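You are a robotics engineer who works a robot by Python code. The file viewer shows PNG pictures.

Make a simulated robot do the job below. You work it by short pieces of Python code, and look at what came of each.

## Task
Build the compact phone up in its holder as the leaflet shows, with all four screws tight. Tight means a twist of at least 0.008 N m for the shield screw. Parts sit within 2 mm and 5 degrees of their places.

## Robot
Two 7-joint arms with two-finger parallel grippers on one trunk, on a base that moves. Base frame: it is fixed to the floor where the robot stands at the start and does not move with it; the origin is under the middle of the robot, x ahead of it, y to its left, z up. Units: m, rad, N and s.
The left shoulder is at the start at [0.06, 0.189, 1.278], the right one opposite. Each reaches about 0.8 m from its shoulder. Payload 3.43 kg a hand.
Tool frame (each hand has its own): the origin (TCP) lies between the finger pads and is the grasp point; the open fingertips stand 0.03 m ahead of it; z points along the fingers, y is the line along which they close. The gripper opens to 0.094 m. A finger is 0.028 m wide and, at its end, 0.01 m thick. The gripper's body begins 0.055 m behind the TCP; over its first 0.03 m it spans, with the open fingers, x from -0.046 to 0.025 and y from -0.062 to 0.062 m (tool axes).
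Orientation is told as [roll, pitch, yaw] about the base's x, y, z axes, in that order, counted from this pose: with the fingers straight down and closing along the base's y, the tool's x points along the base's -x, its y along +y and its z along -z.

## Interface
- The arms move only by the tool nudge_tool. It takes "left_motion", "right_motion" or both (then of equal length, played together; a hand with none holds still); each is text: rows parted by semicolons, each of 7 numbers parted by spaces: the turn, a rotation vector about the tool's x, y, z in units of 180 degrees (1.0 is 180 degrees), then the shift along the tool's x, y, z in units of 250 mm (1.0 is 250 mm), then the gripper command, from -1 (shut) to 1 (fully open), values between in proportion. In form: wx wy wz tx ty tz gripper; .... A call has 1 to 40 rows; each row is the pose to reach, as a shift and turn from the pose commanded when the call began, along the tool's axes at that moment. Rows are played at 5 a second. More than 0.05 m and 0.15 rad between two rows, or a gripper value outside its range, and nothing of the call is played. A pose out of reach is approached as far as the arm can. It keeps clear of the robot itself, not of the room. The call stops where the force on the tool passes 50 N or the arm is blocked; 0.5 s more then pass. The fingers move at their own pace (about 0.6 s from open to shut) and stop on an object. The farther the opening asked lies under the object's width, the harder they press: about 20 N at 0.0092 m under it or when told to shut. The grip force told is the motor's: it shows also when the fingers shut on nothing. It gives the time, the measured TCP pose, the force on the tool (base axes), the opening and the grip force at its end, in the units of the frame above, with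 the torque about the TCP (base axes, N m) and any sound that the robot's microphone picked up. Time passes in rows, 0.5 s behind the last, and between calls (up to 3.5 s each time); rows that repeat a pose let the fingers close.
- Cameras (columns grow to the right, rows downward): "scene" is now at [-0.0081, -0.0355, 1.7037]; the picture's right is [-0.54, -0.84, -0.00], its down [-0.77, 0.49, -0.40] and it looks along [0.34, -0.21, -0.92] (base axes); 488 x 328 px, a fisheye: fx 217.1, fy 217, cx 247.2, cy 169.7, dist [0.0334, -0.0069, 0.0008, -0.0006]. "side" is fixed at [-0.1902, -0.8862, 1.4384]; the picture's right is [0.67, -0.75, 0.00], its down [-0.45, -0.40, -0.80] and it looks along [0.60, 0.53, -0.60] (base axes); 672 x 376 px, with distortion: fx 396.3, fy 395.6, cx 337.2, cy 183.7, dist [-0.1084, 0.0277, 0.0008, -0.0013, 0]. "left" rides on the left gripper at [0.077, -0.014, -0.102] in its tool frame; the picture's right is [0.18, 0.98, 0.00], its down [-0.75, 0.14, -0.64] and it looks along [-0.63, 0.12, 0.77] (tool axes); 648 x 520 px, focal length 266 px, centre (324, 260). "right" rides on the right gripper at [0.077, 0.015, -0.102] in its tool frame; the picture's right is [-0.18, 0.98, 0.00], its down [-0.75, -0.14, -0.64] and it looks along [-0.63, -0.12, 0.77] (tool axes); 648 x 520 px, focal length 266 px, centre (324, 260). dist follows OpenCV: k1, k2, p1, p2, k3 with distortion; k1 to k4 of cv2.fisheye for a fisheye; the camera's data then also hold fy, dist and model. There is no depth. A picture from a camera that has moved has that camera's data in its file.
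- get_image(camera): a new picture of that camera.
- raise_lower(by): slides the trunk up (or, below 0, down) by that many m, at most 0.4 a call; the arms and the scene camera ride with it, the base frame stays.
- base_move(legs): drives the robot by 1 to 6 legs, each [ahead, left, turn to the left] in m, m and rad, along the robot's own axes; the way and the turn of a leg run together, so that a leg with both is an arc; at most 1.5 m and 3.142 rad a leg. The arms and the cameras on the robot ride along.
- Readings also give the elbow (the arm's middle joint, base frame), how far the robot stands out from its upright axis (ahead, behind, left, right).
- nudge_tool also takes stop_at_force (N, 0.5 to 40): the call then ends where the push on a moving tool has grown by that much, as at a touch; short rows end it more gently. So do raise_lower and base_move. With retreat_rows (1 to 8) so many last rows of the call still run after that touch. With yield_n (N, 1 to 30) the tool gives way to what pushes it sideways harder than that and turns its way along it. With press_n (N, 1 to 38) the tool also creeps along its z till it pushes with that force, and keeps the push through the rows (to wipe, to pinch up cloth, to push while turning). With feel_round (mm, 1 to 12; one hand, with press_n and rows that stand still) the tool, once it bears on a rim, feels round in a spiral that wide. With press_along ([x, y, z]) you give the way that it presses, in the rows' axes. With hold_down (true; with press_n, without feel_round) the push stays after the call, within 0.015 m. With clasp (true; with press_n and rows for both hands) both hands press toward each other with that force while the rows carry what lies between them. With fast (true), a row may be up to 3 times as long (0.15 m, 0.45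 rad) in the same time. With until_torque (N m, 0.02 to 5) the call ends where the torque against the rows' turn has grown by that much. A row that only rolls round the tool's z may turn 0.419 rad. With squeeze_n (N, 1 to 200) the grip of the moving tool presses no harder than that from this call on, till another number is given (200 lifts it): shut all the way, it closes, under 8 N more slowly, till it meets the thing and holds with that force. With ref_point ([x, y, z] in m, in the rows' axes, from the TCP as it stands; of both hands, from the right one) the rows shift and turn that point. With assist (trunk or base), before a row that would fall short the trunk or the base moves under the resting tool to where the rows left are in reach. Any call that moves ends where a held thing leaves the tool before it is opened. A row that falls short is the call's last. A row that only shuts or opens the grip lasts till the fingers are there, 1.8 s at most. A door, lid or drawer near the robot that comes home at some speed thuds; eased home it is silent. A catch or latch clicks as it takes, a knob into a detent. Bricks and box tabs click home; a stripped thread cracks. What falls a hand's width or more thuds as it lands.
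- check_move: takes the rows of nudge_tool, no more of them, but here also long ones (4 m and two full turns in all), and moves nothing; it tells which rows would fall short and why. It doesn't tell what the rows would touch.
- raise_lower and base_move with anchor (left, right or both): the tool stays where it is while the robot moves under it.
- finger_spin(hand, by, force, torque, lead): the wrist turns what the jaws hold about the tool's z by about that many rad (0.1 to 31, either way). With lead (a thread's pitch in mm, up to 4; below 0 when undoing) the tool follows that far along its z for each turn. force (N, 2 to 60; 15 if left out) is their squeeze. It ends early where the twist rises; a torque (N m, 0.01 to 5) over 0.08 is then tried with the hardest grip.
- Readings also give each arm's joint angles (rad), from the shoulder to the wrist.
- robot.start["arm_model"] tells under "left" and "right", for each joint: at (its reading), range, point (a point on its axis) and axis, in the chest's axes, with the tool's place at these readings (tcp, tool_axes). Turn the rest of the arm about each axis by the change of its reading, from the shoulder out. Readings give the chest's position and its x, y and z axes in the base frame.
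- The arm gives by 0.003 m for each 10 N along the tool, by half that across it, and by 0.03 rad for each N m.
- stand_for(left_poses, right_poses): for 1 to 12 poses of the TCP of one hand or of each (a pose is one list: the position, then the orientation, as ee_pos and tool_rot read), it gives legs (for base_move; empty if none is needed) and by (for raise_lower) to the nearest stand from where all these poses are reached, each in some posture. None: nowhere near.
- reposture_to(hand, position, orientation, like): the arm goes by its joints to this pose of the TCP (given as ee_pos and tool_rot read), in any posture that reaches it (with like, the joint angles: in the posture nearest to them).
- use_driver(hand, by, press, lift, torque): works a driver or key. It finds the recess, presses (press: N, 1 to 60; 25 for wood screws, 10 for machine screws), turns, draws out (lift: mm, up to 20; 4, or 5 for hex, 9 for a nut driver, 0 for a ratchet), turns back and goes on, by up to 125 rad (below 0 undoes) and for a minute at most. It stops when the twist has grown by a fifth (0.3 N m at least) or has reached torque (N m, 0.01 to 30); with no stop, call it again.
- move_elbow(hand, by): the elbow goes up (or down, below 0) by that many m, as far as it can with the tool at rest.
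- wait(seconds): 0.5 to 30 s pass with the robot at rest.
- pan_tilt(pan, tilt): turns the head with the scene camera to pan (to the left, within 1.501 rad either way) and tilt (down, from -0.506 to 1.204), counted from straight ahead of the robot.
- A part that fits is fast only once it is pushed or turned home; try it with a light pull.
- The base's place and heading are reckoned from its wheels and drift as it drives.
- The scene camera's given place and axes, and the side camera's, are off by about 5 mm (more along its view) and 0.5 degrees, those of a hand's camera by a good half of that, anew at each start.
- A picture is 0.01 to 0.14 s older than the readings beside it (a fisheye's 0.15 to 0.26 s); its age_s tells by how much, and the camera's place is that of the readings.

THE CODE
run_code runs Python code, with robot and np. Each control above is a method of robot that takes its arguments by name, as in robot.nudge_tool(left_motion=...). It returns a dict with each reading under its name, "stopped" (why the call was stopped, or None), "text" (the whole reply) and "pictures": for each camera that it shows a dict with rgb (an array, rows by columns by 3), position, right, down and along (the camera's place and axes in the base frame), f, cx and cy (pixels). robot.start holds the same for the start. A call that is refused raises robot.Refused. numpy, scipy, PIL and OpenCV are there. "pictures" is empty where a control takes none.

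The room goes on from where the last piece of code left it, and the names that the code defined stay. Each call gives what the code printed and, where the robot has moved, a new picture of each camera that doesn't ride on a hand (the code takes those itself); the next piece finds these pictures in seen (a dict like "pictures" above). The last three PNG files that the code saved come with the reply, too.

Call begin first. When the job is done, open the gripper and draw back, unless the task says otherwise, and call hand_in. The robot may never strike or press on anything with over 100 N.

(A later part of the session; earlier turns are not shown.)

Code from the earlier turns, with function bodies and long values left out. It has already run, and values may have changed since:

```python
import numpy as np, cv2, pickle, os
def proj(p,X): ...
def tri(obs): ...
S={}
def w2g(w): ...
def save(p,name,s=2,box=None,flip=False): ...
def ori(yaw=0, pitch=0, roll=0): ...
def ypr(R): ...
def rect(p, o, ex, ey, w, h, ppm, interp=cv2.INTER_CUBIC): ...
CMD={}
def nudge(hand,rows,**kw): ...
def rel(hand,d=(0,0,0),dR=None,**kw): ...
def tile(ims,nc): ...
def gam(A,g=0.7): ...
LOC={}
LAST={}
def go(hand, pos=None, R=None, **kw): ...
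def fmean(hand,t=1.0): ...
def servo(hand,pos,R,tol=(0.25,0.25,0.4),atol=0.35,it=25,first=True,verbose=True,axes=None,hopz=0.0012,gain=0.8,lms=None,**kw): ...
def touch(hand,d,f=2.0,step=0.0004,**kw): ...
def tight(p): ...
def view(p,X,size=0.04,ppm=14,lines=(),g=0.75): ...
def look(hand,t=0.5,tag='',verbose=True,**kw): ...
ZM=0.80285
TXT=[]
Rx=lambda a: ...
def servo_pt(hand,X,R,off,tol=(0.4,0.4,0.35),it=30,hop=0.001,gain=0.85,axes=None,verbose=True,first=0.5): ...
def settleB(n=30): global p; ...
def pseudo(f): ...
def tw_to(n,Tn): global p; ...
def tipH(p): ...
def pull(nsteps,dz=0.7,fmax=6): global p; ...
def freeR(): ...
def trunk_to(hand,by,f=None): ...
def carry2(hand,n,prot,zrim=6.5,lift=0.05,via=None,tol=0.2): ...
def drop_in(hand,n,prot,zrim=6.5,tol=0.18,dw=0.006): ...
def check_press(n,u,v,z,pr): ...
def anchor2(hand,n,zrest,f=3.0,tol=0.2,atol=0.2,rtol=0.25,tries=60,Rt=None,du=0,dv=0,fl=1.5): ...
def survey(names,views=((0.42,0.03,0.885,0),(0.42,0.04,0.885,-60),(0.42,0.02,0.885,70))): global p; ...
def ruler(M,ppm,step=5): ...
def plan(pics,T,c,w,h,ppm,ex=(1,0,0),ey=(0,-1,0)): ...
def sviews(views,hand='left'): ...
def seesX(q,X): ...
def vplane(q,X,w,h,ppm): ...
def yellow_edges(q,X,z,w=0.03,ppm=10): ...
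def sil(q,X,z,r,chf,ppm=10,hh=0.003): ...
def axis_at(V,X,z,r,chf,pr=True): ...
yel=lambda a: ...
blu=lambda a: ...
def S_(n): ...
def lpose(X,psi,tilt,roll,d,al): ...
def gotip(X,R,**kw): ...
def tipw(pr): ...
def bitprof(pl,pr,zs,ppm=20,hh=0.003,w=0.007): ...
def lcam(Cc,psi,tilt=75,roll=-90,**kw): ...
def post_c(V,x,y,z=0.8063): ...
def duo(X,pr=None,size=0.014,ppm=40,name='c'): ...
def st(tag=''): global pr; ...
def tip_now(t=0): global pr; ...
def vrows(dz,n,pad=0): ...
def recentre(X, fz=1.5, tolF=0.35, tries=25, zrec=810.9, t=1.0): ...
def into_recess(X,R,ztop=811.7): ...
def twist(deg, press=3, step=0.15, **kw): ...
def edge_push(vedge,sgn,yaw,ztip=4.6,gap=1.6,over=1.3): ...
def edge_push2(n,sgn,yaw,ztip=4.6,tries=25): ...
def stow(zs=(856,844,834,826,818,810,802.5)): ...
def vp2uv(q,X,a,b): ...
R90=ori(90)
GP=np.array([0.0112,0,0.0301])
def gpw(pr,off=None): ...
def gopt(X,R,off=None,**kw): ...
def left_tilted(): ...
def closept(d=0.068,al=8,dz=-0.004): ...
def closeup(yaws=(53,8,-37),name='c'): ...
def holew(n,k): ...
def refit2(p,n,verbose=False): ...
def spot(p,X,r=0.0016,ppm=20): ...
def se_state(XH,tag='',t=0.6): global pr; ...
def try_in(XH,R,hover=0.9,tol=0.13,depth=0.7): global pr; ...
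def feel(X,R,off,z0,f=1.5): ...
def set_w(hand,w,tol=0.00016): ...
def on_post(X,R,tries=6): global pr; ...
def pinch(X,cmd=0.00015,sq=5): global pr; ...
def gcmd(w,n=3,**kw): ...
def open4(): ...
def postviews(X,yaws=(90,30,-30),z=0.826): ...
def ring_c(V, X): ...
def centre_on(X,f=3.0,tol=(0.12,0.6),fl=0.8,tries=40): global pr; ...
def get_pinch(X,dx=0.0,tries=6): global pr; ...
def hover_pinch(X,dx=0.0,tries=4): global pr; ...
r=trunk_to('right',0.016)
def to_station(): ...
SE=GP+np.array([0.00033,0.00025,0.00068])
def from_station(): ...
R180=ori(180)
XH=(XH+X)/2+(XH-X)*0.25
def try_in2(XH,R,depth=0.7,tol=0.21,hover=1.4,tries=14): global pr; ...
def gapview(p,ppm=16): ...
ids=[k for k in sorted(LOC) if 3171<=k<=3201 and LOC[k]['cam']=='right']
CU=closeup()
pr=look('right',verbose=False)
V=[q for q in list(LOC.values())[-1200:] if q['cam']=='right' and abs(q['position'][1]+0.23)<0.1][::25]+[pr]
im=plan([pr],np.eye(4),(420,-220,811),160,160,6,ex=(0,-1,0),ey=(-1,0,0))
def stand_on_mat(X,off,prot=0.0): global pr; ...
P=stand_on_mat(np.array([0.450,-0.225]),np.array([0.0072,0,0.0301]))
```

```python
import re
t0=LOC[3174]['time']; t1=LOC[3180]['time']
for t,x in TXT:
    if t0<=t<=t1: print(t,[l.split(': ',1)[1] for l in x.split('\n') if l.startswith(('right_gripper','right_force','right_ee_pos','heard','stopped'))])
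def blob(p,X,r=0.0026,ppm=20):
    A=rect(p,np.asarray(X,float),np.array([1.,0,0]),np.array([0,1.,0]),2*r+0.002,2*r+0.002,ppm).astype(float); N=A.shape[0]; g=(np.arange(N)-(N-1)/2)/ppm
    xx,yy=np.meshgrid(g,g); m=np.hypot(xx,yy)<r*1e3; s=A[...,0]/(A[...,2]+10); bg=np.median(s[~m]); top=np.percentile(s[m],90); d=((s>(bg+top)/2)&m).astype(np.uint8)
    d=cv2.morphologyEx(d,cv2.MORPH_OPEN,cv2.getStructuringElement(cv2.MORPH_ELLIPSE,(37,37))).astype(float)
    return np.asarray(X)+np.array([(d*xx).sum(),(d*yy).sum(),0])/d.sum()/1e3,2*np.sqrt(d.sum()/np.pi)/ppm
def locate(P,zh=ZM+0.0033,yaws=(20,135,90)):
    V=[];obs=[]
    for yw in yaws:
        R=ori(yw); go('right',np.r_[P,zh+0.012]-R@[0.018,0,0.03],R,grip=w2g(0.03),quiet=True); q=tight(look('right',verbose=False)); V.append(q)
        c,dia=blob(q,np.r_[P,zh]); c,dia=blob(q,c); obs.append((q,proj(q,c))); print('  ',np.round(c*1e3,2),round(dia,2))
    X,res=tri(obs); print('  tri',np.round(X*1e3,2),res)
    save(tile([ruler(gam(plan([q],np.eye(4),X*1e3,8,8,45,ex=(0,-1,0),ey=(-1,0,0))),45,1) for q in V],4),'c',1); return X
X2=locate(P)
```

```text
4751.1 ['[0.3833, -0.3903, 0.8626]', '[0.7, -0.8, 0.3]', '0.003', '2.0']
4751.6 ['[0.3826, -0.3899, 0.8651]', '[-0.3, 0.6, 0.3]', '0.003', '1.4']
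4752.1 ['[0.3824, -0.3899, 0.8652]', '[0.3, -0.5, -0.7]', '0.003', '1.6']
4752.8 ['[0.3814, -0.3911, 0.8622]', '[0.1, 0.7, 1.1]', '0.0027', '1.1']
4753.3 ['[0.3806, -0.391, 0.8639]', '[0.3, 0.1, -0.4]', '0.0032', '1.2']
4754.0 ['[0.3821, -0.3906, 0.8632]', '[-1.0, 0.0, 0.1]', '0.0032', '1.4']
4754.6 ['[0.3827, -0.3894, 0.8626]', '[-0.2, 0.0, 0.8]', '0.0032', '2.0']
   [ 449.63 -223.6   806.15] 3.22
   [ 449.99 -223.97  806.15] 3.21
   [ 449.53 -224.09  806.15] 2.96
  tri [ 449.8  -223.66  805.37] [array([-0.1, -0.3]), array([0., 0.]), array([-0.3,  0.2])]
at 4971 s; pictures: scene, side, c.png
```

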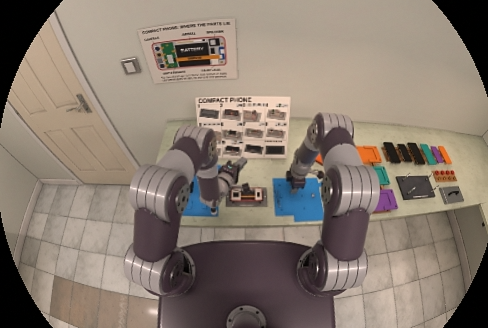

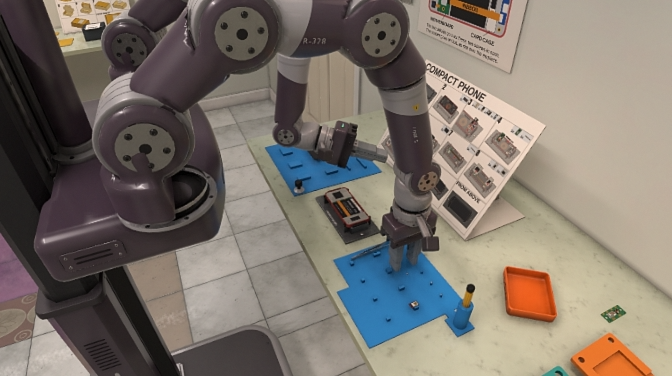

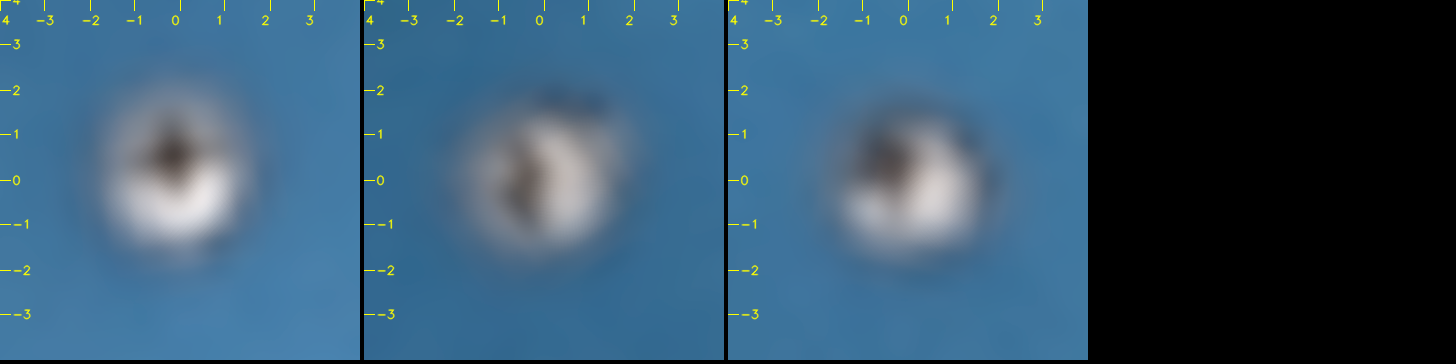

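```python
def firm_pick(X,ztip):
    global pr
    gopt(np.r_[X[:2],ztip+0.009],R90,grip=w2g(0.008),quiet=True,hold=2)
    pr=servo('right',np.r_[X[:2],ztip+0.005]-R90@GP,R90,tol=(0.5,0.5,0.6),atol=0.25,verbose=False)
    gopt(np.r_[X[:2],ztip+0.0005],R90,step=0.001,quiet=True)
    pr=servo_pt('right',np.r_[X[:2],ztip],R90,GP,tol=(0.15,0.45,0.17),it=150,hop=0.0008)
    A=view(pr,gpw(pr),0.016,36); c,Rc=CMD['right']
    r=nudge('right',[np.r_[0,0,0,Rc.T@[0,0,dz]/0.25,-1] for dz in(0,0.0012,0.003,0.005,0.005,0.005)],squeeze_n=6); pr=look('right',verbose=False)
    print('  w',S['right_gripper_width'],'gf',S['right_gripper_force'],r['stopped'])
    save(np.hstack([A,view(pr,gpw(pr),0.016,36)]),'b',1); return 0.002<S['right_gripper_width']<0.0033
ok=firm_pick(np.array([0.44985,-0.22365]),ZM+0.0023)
if ok: to_station(); CU=closeup()
```

```text
servo_pt it 43 ok err [ 0.04 -0.28  0.11] F [ 0.4 -0.1  0.5]
  w 0.0028 gf 5.8 None
[array([0.09, 0.1 , 0.05]), array([0.11, 0.11, 0.1 ]), array([0.13, 0.13, 0.07])] [0.1  0.1  0.09]
at 5026 s; pictures: scene, side, b.png, c.png
```

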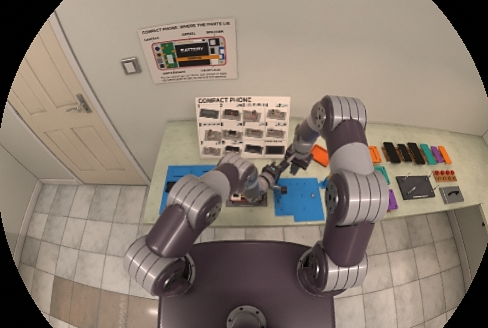

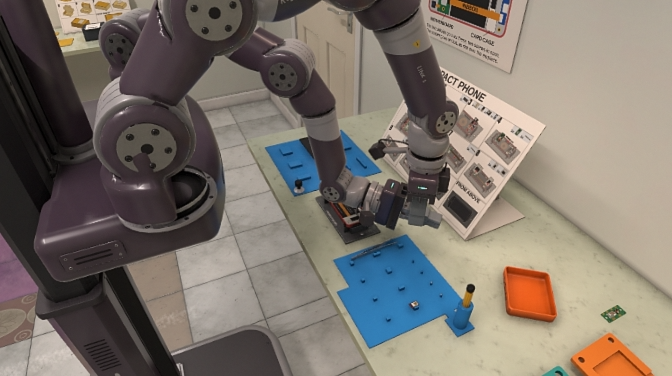

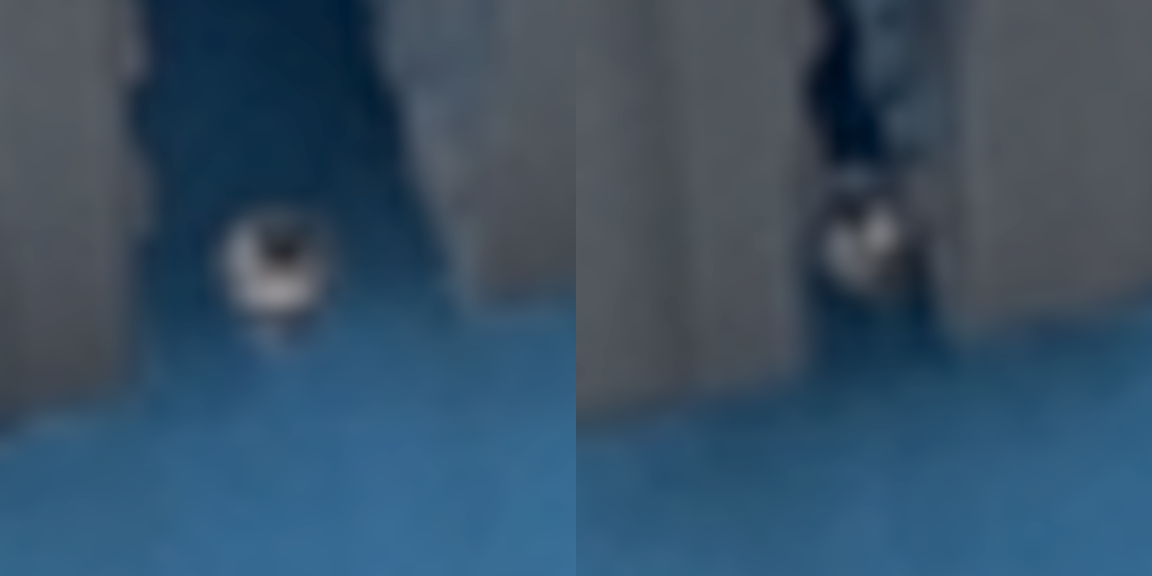

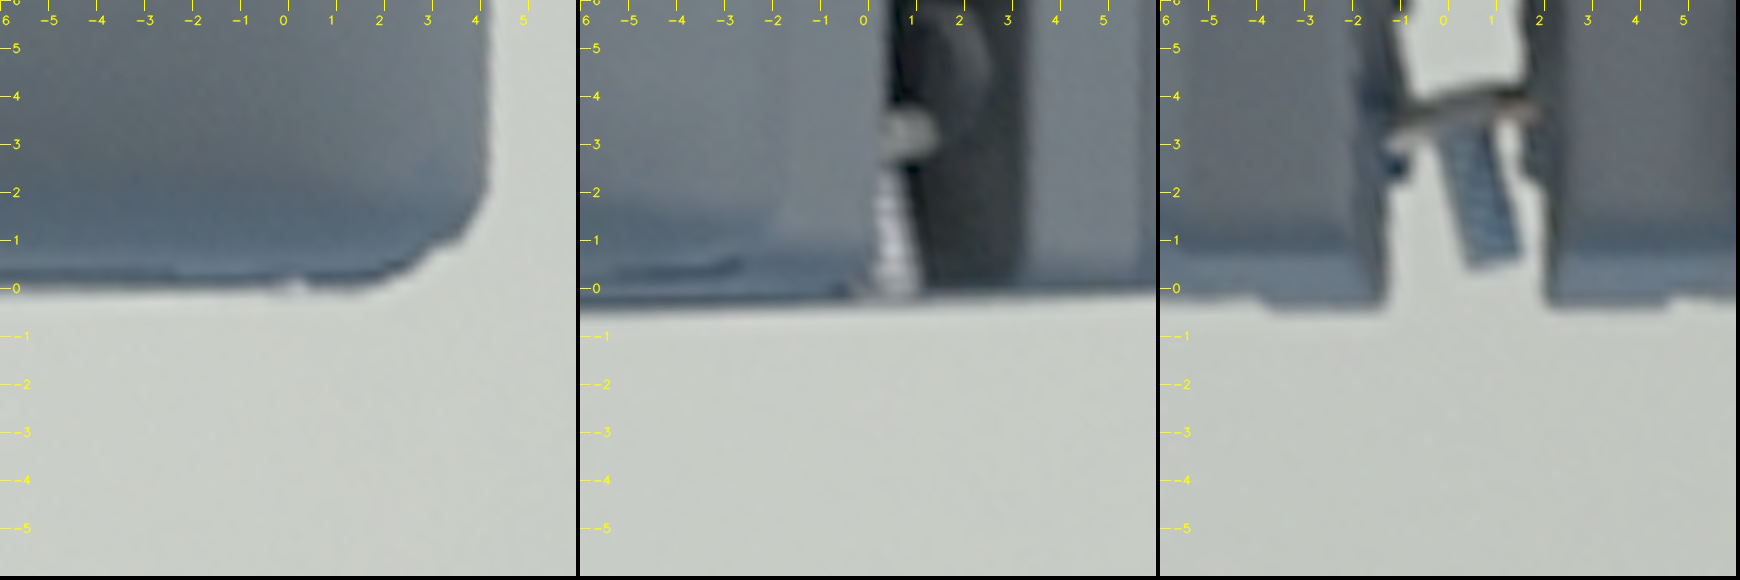

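```python
def leave_station():
    gopt(gpw(LAST['right'])+[0,-0.07,0],ori(0),step=0.015,quiet=True)
    lcam((0.39,-0.08,0.96),-40,tilt=80,step=0.02); lcam((0.38,0.03,0.98),-30,tilt=75,step=0.03)
leave_station()
def set_down(X,z0,R,off,f=1.2):
    global pr
    gopt(np.r_[X,z0+0.02],R,off=off,step=0.012,quiet=True); pr=look('right',verbose=False)
    gopt(np.r_[X,z0+0.005],R,off=off,step=0.003,quiet=True)
    pr=servo_pt('right',np.r_[X,z0+0.003],R,off,tol=(0.4,0.6,0.6),it=40,hop=0.0006)
    for k in range(6):
        z=(gpw(pr,off)[2]-z0)*1e3; trunk_to('right',-(0.5 if k else z-0.7)/1e3); F=fmean('right',0.6); pr=look('right',0,verbose=False); z=(gpw(pr,off)[2]-z0)*1e3
        print('  down',np.round((gpw(pr,off)-np.r_[X,z0])*1e3,2),np.round(F,1),S['right_gripper_width'])
        if z<0.15 or F[2]>f*0.6: break
    A=view(pr,gpw(pr,off),0.016,36); P=gpw(pr,off)[:2]
    nudge('right',[np.r_[np.zeros(6),w2g(0.008)]]); pr=look('right',verbose=False); B=view(pr,np.r_[P,z0+0.002],0.016,36)
    trunk_to('right',0.008); gcmd(0.03,2); pr=look('right',verbose=False)
    save(np.hstack([A,B,view(pr,np.r_[P,z0+0.002],0.016,36)]),'b',1); return P
P=set_down(np.array([0.4203,-0.201]),0.811,R90@Rx(-11),np.array([0.0109,-0.00055,0.0297]))
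X2=locate(P,0.8143)
```

```text
servo_pt it 1 ok err [ 0.05 -0.46  0.14] F [-0.7 -0.2  0.4]
  down [-0.13 -0.78  0.88] [ 0.4 -0.2  2. ] 0.0028
   [ 419.85 -201.81  814.3 ] 3.26
   [ 420.22 -201.89  814.3 ] 3.23
   [ 419.92 -202.07  814.3 ] 3.16
  tri [ 420.06 -201.77  813.74] [array([ 0.1, -0. ]), array([ 0.1, -0.1]), array([-0.1,  0.1])]
at 5053 s; pictures: scene, side, b.png, c.png
```

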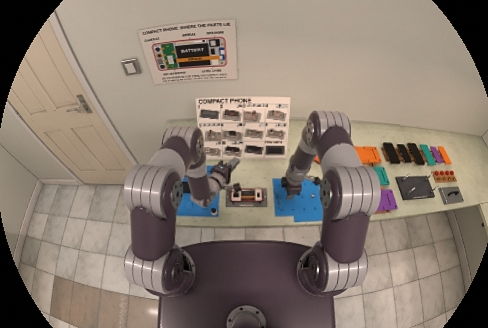

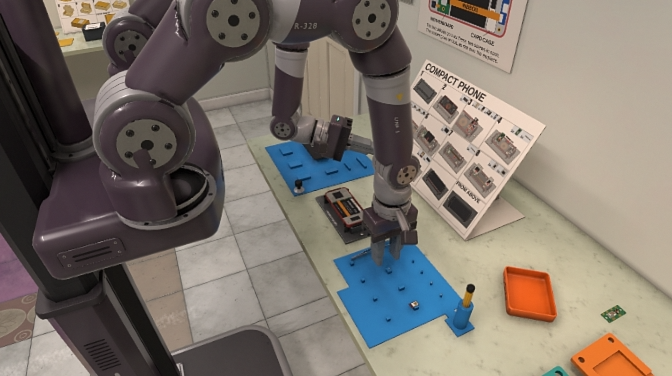

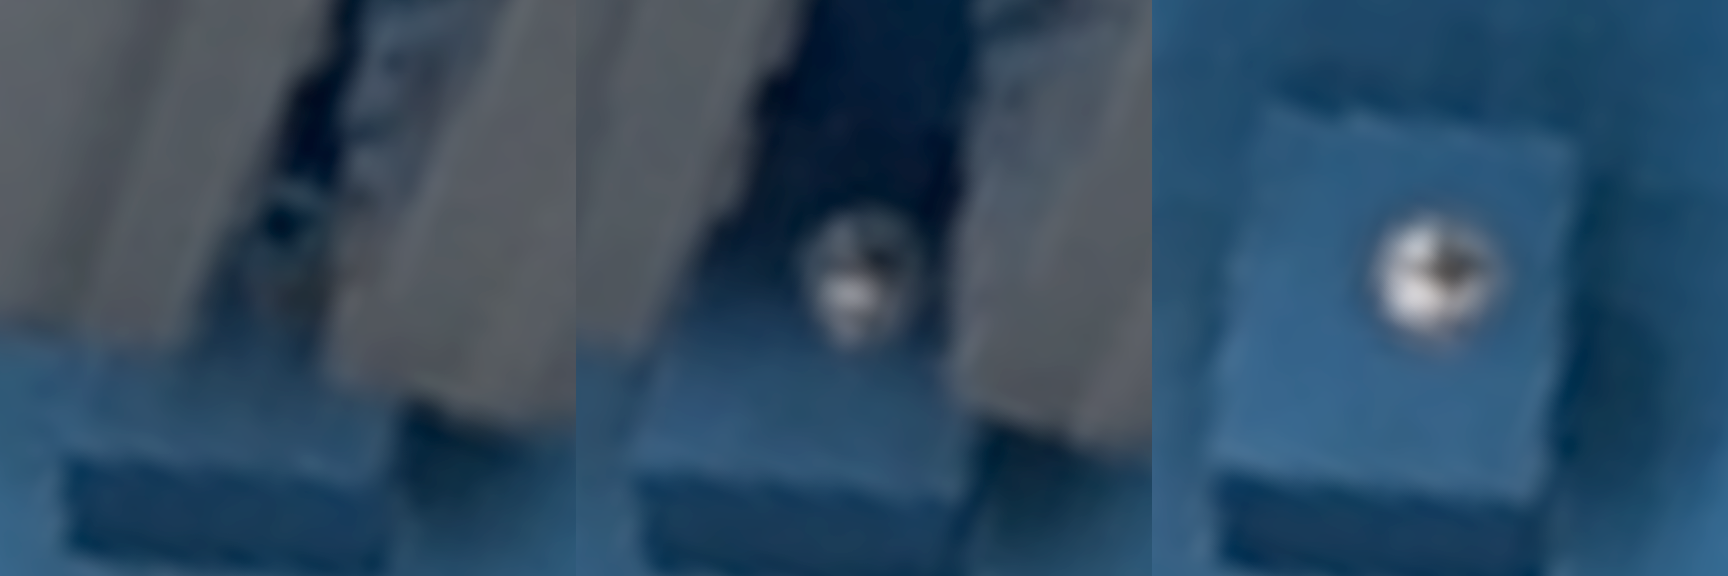

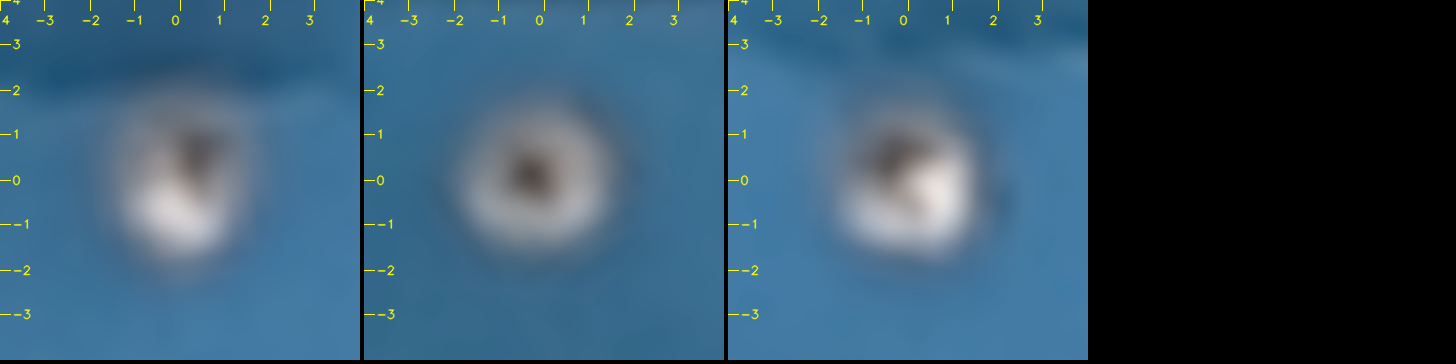

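```python
def soft_pick(X,ztip):
    global pr
    gopt(np.r_[X[:2],ztip+0.009],R90,grip=w2g(0.0062),quiet=True,hold=2)
    pr=servo('right',np.r_[X[:2],ztip+0.005]-R90@GP,R90,tol=(0.4,0.5,0.6),atol=0.25,verbose=False)
    gopt(np.r_[X[:2],ztip+0.0025],R90,step=0.001,quiet=True); gcmd(0.012,1); gcmd(0.008,2)
    pr=servo_pt('right',np.r_[X[:2],ztip],R90,GP,tol=(0.15,0.45,0.2),it=150,hop=0.0008)
    A=view(pr,gpw(pr),0.016,36); c,Rc=CMD['right']
    r=nudge('right',[np.r_[0,0,0,Rc.T@[0,0,dz]/0.25,w2g(0.0023)] for dz in(0,0.0012,0.003,0.005)],squeeze_n=200); pr=look('right',verbose=False)
    print('  w',S['right_gripper_width'],'gf',S['right_gripper_force'],r['stopped'])
    save(np.hstack([A,view(pr,gpw(pr),0.016,36)]),'b',1); return 0.0025<S['right_gripper_width']<0.0034
ok=soft_pick(np.array([0.4201,-0.20178]),0.8134)
if ok: to_station(); CU=closeup()
```

```text
servo_pt it 5 ok err [ 0.06  0.08 -0.14] F [ 0.5 -0.9  0.3]
  w 0.0032 gf 0.0 None
[array([0.1 , 0.1 , 0.07]), array([0.1 , 0.11, 0.09]), array([0.12, 0.11, 0.07])] [0.07 0.07 0.07]
at 5085 s; pictures: scene, side, b.png, c.png
```

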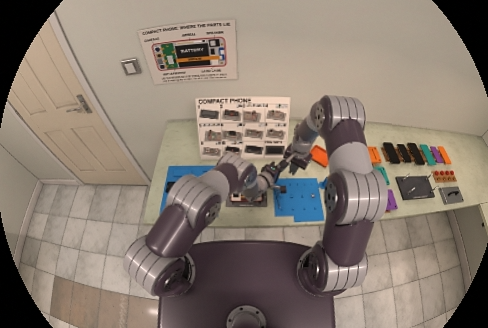

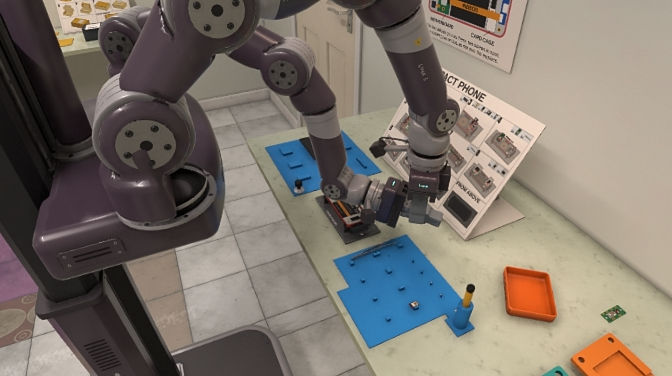

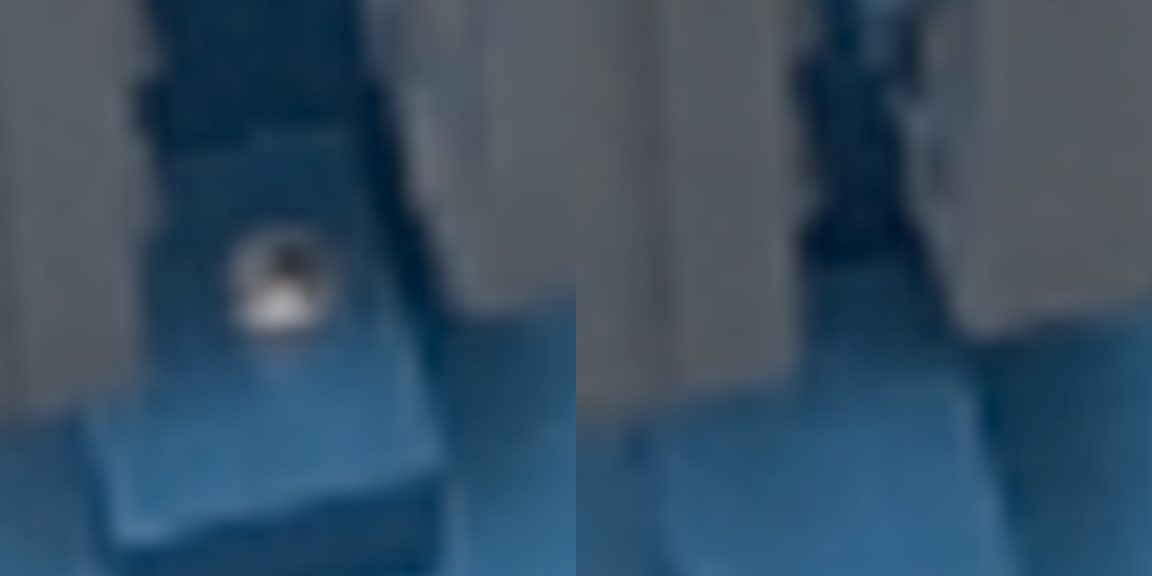

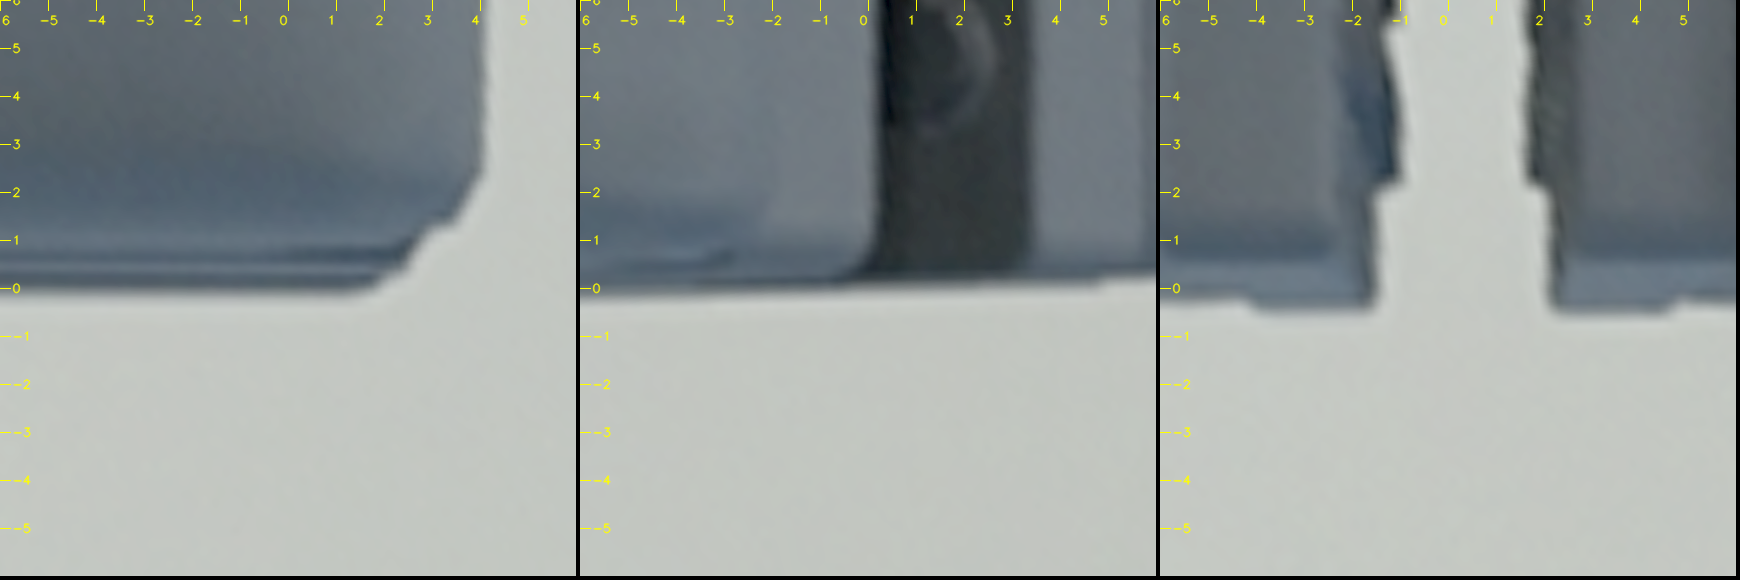

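```python
leave_station()
V=[]
for (x,y,yw) in[(0.43,-0.20,90),(0.43,-0.20,0)]:
    go('right',(x,y,0.90),ori(yw),grip=1,quiet=True); V.append(look('right',verbose=False))
save(V[0],'b',2,flip=True); save(V[1],'c',2,flip=True)
```

```text
at 5099 s; pictures: scene, side, b.png, c.png
```

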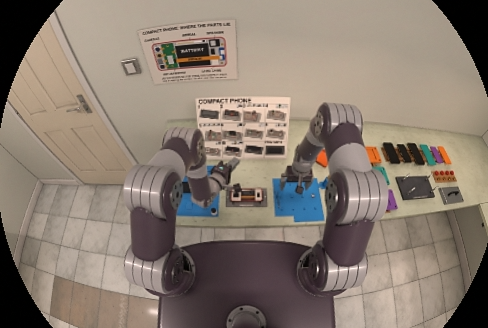

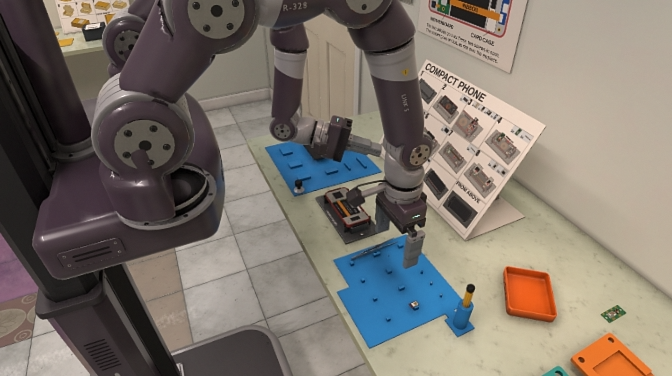

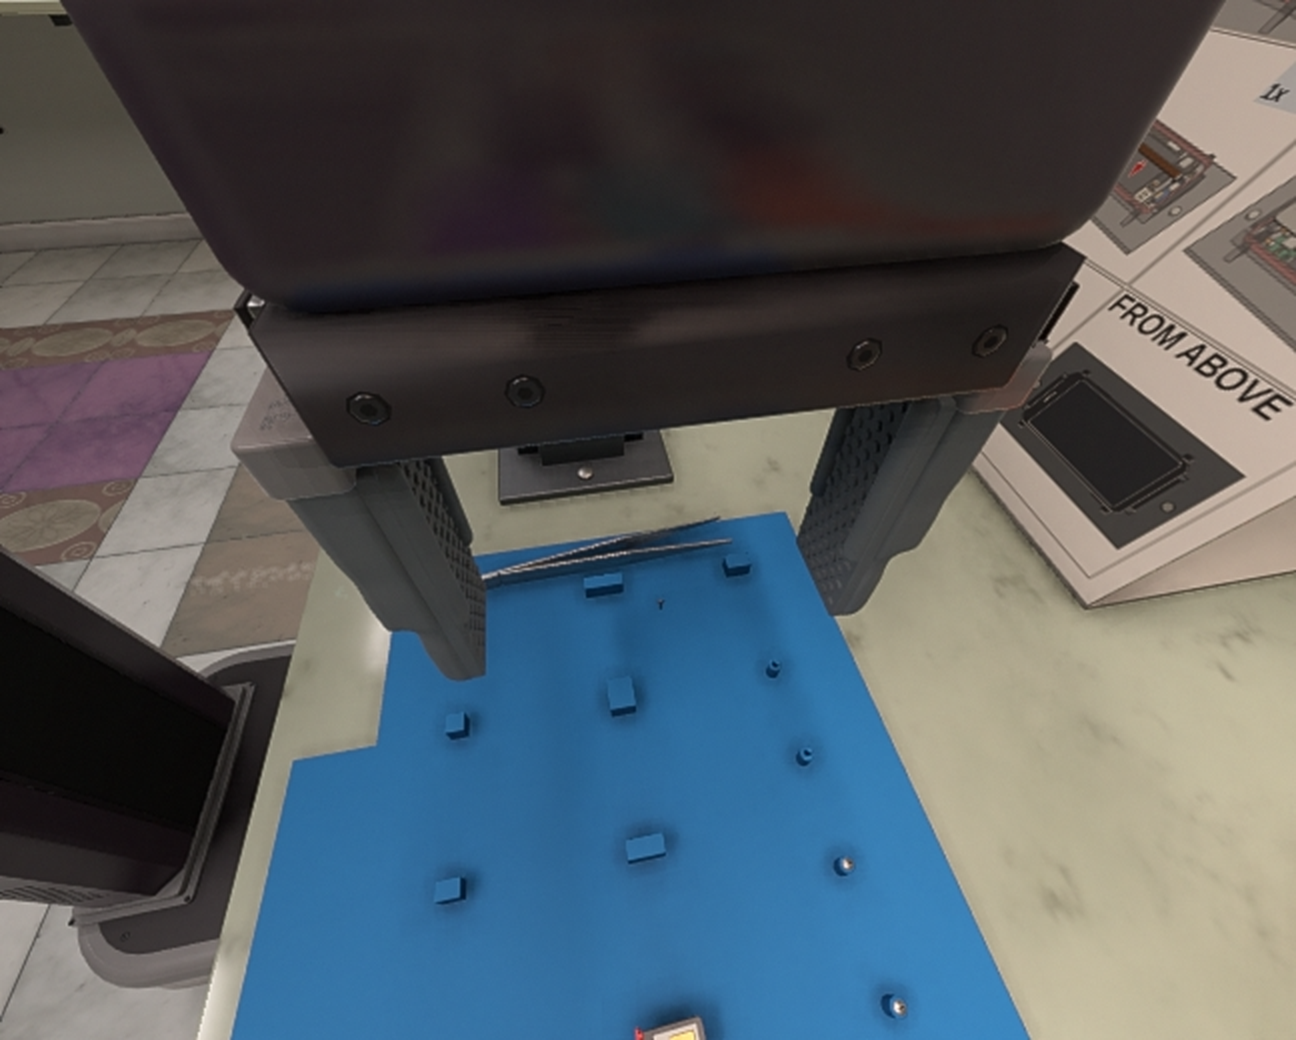

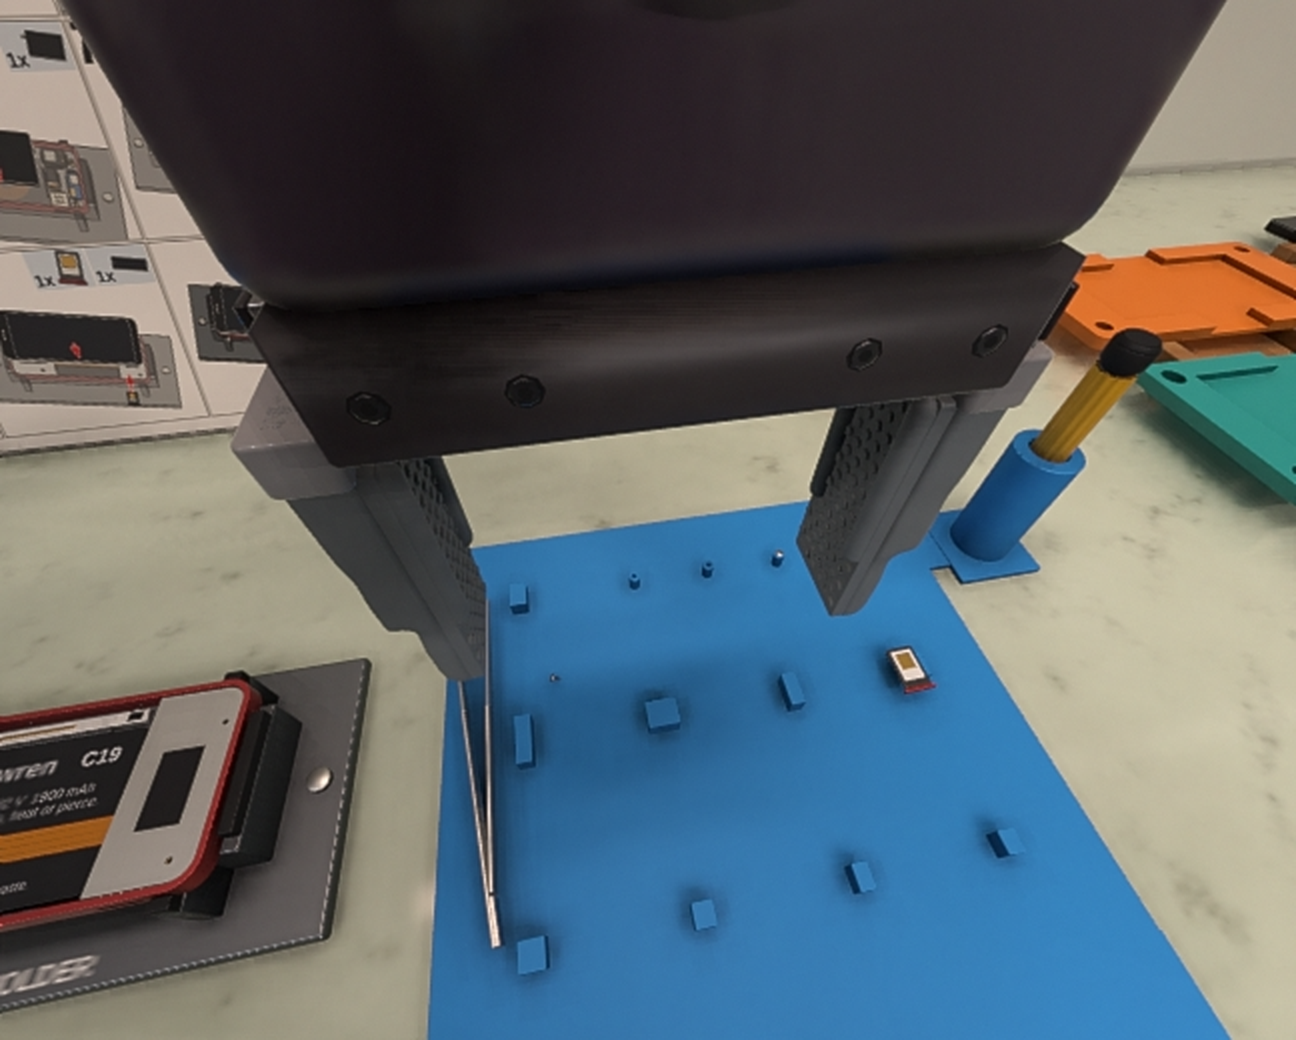

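```python
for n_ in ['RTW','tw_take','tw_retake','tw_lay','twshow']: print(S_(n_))
X,res=tri([(V[0],np.array([648-661/2,520-603/2])-0.5),(V[1],np.array([648-555/2,520-678/2])-0.5)]); print(X,res)
LY=[]
for yw in(0,45,90):
    R=ori(yw); go('right',np.r_[X[:2],0.825]-R@[0.03,0,0.03],R,grip=w2g(0.05),quiet=True); LY.append(tight(look('right',verbose=False)))
XL=np.r_[X[:2],ZM+0.0012]
save(tile([ruler(gam(plan([q],np.eye(4),XL*1e3,10,10,45,ex=(0,-1,0),ey=(-1,0,0)),0.6),45,1) for q in LY],3),'c',1)
```

```text
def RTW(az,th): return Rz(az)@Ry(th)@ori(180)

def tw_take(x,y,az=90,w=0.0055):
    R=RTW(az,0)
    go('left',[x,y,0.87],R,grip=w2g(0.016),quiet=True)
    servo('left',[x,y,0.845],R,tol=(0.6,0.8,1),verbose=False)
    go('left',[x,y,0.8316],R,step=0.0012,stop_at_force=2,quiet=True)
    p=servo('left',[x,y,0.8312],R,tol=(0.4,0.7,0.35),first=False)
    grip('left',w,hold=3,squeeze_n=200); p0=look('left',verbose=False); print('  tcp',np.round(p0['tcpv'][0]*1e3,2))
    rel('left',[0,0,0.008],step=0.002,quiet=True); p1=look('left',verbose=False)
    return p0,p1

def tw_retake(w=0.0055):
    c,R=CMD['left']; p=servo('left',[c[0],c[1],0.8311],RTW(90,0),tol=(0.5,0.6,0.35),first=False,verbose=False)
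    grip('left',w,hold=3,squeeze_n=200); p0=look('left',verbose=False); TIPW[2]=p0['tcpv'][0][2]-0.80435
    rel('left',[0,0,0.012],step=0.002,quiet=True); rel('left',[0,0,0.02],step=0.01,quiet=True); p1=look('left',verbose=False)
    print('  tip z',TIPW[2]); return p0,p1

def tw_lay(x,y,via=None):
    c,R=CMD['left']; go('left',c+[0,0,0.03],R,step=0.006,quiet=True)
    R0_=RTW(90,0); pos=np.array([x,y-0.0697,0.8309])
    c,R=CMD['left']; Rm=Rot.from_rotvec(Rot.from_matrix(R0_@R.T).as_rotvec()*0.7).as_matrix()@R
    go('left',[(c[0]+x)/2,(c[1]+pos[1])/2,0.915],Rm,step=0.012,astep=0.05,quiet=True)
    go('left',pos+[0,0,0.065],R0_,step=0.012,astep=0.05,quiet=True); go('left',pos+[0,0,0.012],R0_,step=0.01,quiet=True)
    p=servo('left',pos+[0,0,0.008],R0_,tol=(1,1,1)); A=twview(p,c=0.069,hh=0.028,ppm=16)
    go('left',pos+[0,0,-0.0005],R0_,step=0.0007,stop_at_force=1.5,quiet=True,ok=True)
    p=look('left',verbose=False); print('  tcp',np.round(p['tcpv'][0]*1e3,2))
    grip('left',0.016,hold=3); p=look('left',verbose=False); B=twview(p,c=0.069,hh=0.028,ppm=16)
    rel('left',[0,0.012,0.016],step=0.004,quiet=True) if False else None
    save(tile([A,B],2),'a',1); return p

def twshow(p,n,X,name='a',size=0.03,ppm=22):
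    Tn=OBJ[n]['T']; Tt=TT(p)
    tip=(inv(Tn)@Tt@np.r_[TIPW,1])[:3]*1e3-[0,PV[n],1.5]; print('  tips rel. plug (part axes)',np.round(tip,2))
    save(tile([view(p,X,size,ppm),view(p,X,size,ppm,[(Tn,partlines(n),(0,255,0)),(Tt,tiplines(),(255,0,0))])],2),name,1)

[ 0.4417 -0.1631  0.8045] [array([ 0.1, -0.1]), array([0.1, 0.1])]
at 5106 s; pictures: scene, side, c.png
```

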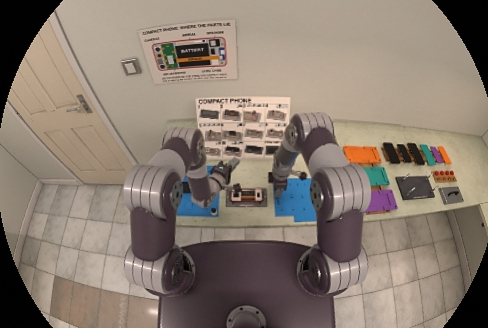

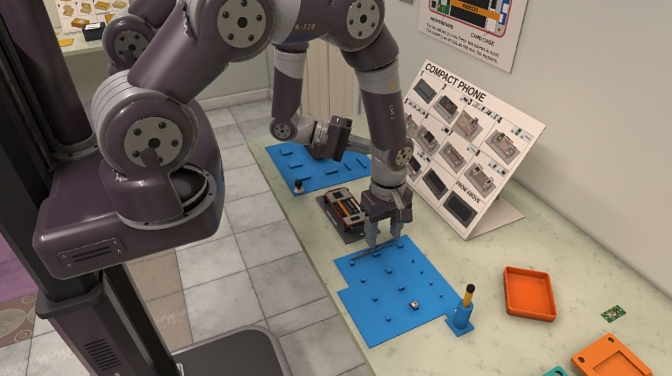

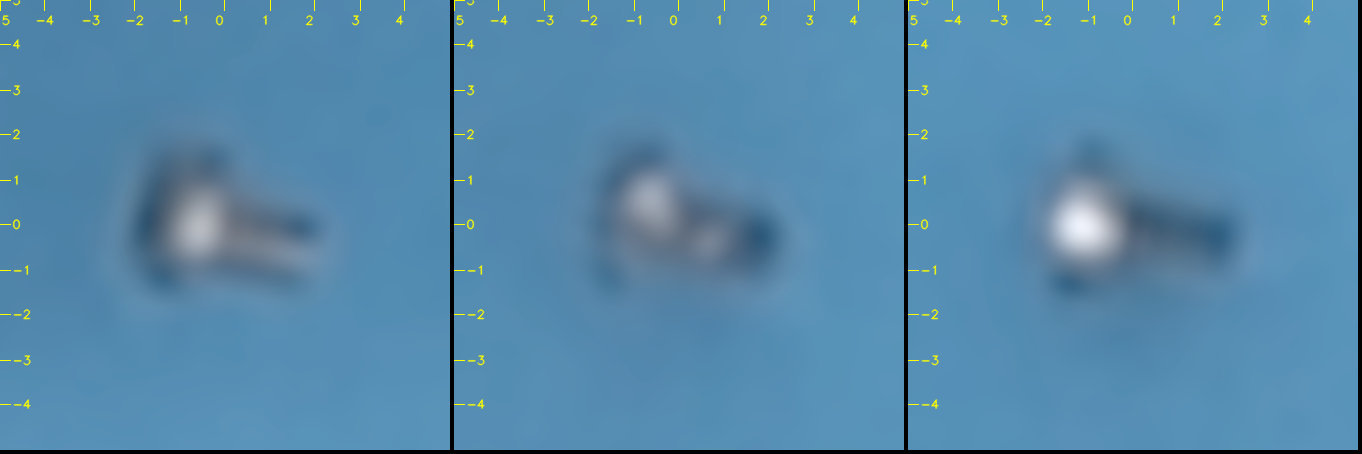

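```python
im=plan(LY[:1],np.eye(4),(441,-160,806),70,70,8,ex=(0,-1,0),ey=(-1,0,0)); save(ruler(gam(im),8,5),'b',1)
W_=0.060; FO=np.array([0,W_/2,0.0301])
gopt((0.446,-0.157,0.83),ori(45),off=FO,grip=w2g(W_),quiet=True,hold=2)
gopt((0.446,-0.157,0.82),ori(0),off=FO,quiet=True); pr=look('right',verbose=False); print(S['right_gripper_width'])
pr=servo('right',np.array([0.446,-0.1575,0.815])-ori(0)@FO,ori(0),tol=(0.8,0.6,1),atol=0.25)
save(view(pr,(0.442,-0.16,0.805),0.08,10),'c',1)
```

```text
0.0595
  servo right it 7 ok err mm [0.34 0.16 0.16] deg [ 0.18 -0.05 -0.14] sd [0.03 0.05 0.03] id 3564 F [-0.3  0.6  0.1]
at 5116 s; pictures: scene, side, b.png, c.png
```

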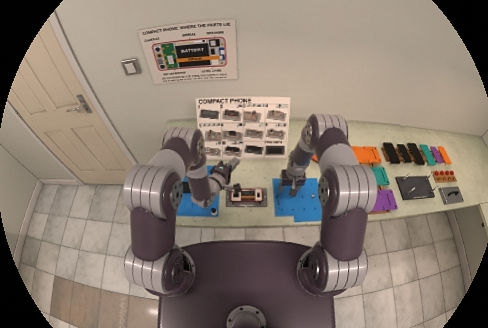

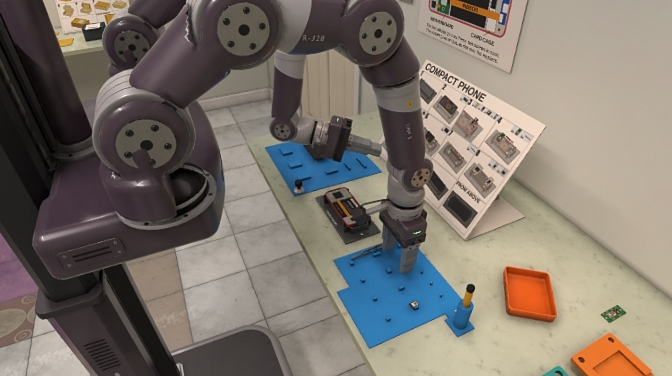

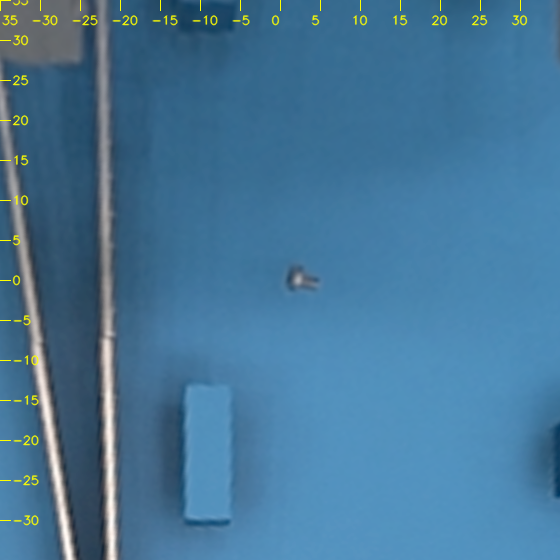

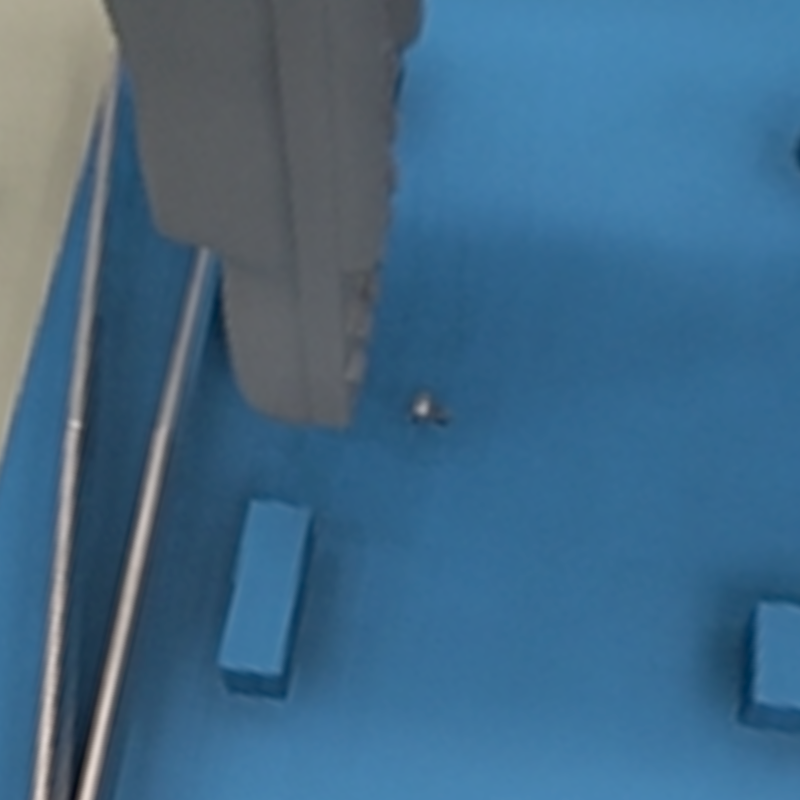

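```python
gopt((0.446,-0.1575,ZM+0.0016),ori(0),off=FO,step=0.0012,stop_at_force=2,quiet=True)
pr=servo_pt('right',np.array([0.446,-0.1580,ZM+0.0005]),ori(0),FO,tol=(1,0.8,0.3),it=30,hop=0.0006)
r=touch('right',[0,-0.020,0],f=6,step=0.001); print(r['stopped'],np.round(fmean('right',0.5),1))
rel('right',[0,0.004,0.001],n=3,quiet=True); rel('right',[0,0,0.018],step=0.005,quiet=True); pr=look('right',verbose=False)
im=plan([pr],np.eye(4),(441,-180,804),40,40,20,ex=(0,-1,0),ey=(-1,0,0)); save(ruler(gam(im),20,2),'c',1)
```

```text
right p [ 0.446  -0.1875  0.8333] ypr [ 0.23 -0.   -0.06] F [-0.2 -0.3  0.2] w 0.0595 gf 0.0 stop stopped in row 9 (right hand): the force on the tool changed
Traceback (most recent call last):
  File "code393", line 1, in <module>
    gopt((0.446,-0.1575,ZM+0.0016),ori(0),off=FO,step=0.0012,stop_at_force=2,quiet=True)
    ~~~~^^^^^^^^^^^^^^^^^^^^^^^^^^^^^^^^^^^^^^^^^^^^^^^^^^^^^^^^^^^^^^^^^^^^^^^^^^^^^^^^
  File "code356", line 1, in gopt
    def gopt(X,R,off=None,**kw): return go('right',np.asarray(X)-R@(GP if off is None else off),R,**kw)
                                        ~~^^^^^^^^^^^^^^^^^^^^^^^^^^^^^^^^^^^^^^^^^^^^^^^^^^^^^^^^^^^^^
Halt: move ended early
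at 5119 s; pictures: scene, side
```

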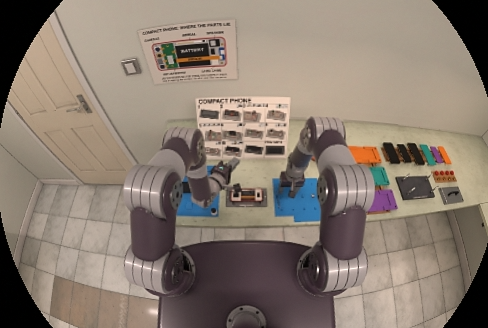

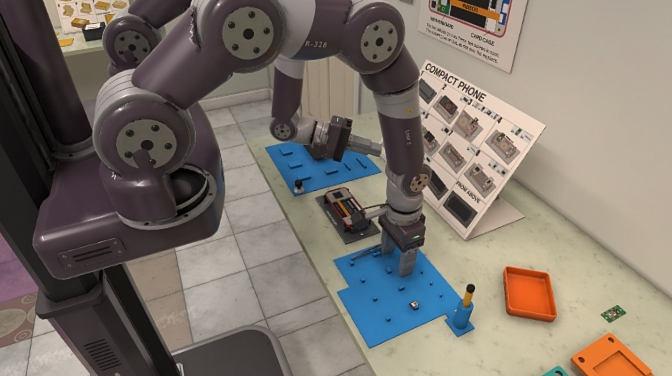

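```python
pr=look('right',verbose=False); print(np.round((gpw(pr,FO)-[0,0,ZM])*1e3,2))
pr=servo_pt('right',np.array([0.446,-0.1580,ZM+0.0005]),ori(0),FO,tol=(1,0.8,0.3),it=30,hop=0.0006)
r=touch('right',[0,-0.020,0],f=6,step=0.001); print(r['stopped'],np.round(fmean('right',0.5),1))
rel('right',[0,0.004,0.001],n=3,quiet=True); rel('right',[0,0,0.018],step=0.005,quiet=True); pr=look('right',verbose=False)
im=plan([pr],np.eye(4),(441,-180,804),40,40,20,ex=(0,-1,0),ey=(-1,0,0)); save(ruler(gam(im),20,2),'c',1)
```

```text
[ 445.79 -156.4     0.25]
  servo_pt it 4 ok err [ 0.24  0.78 -0.23] F [ 0.1  0.5 -0.4]
None [-0.3  0.  -0. ]
at 5130 s; pictures: scene, side, c.png
```

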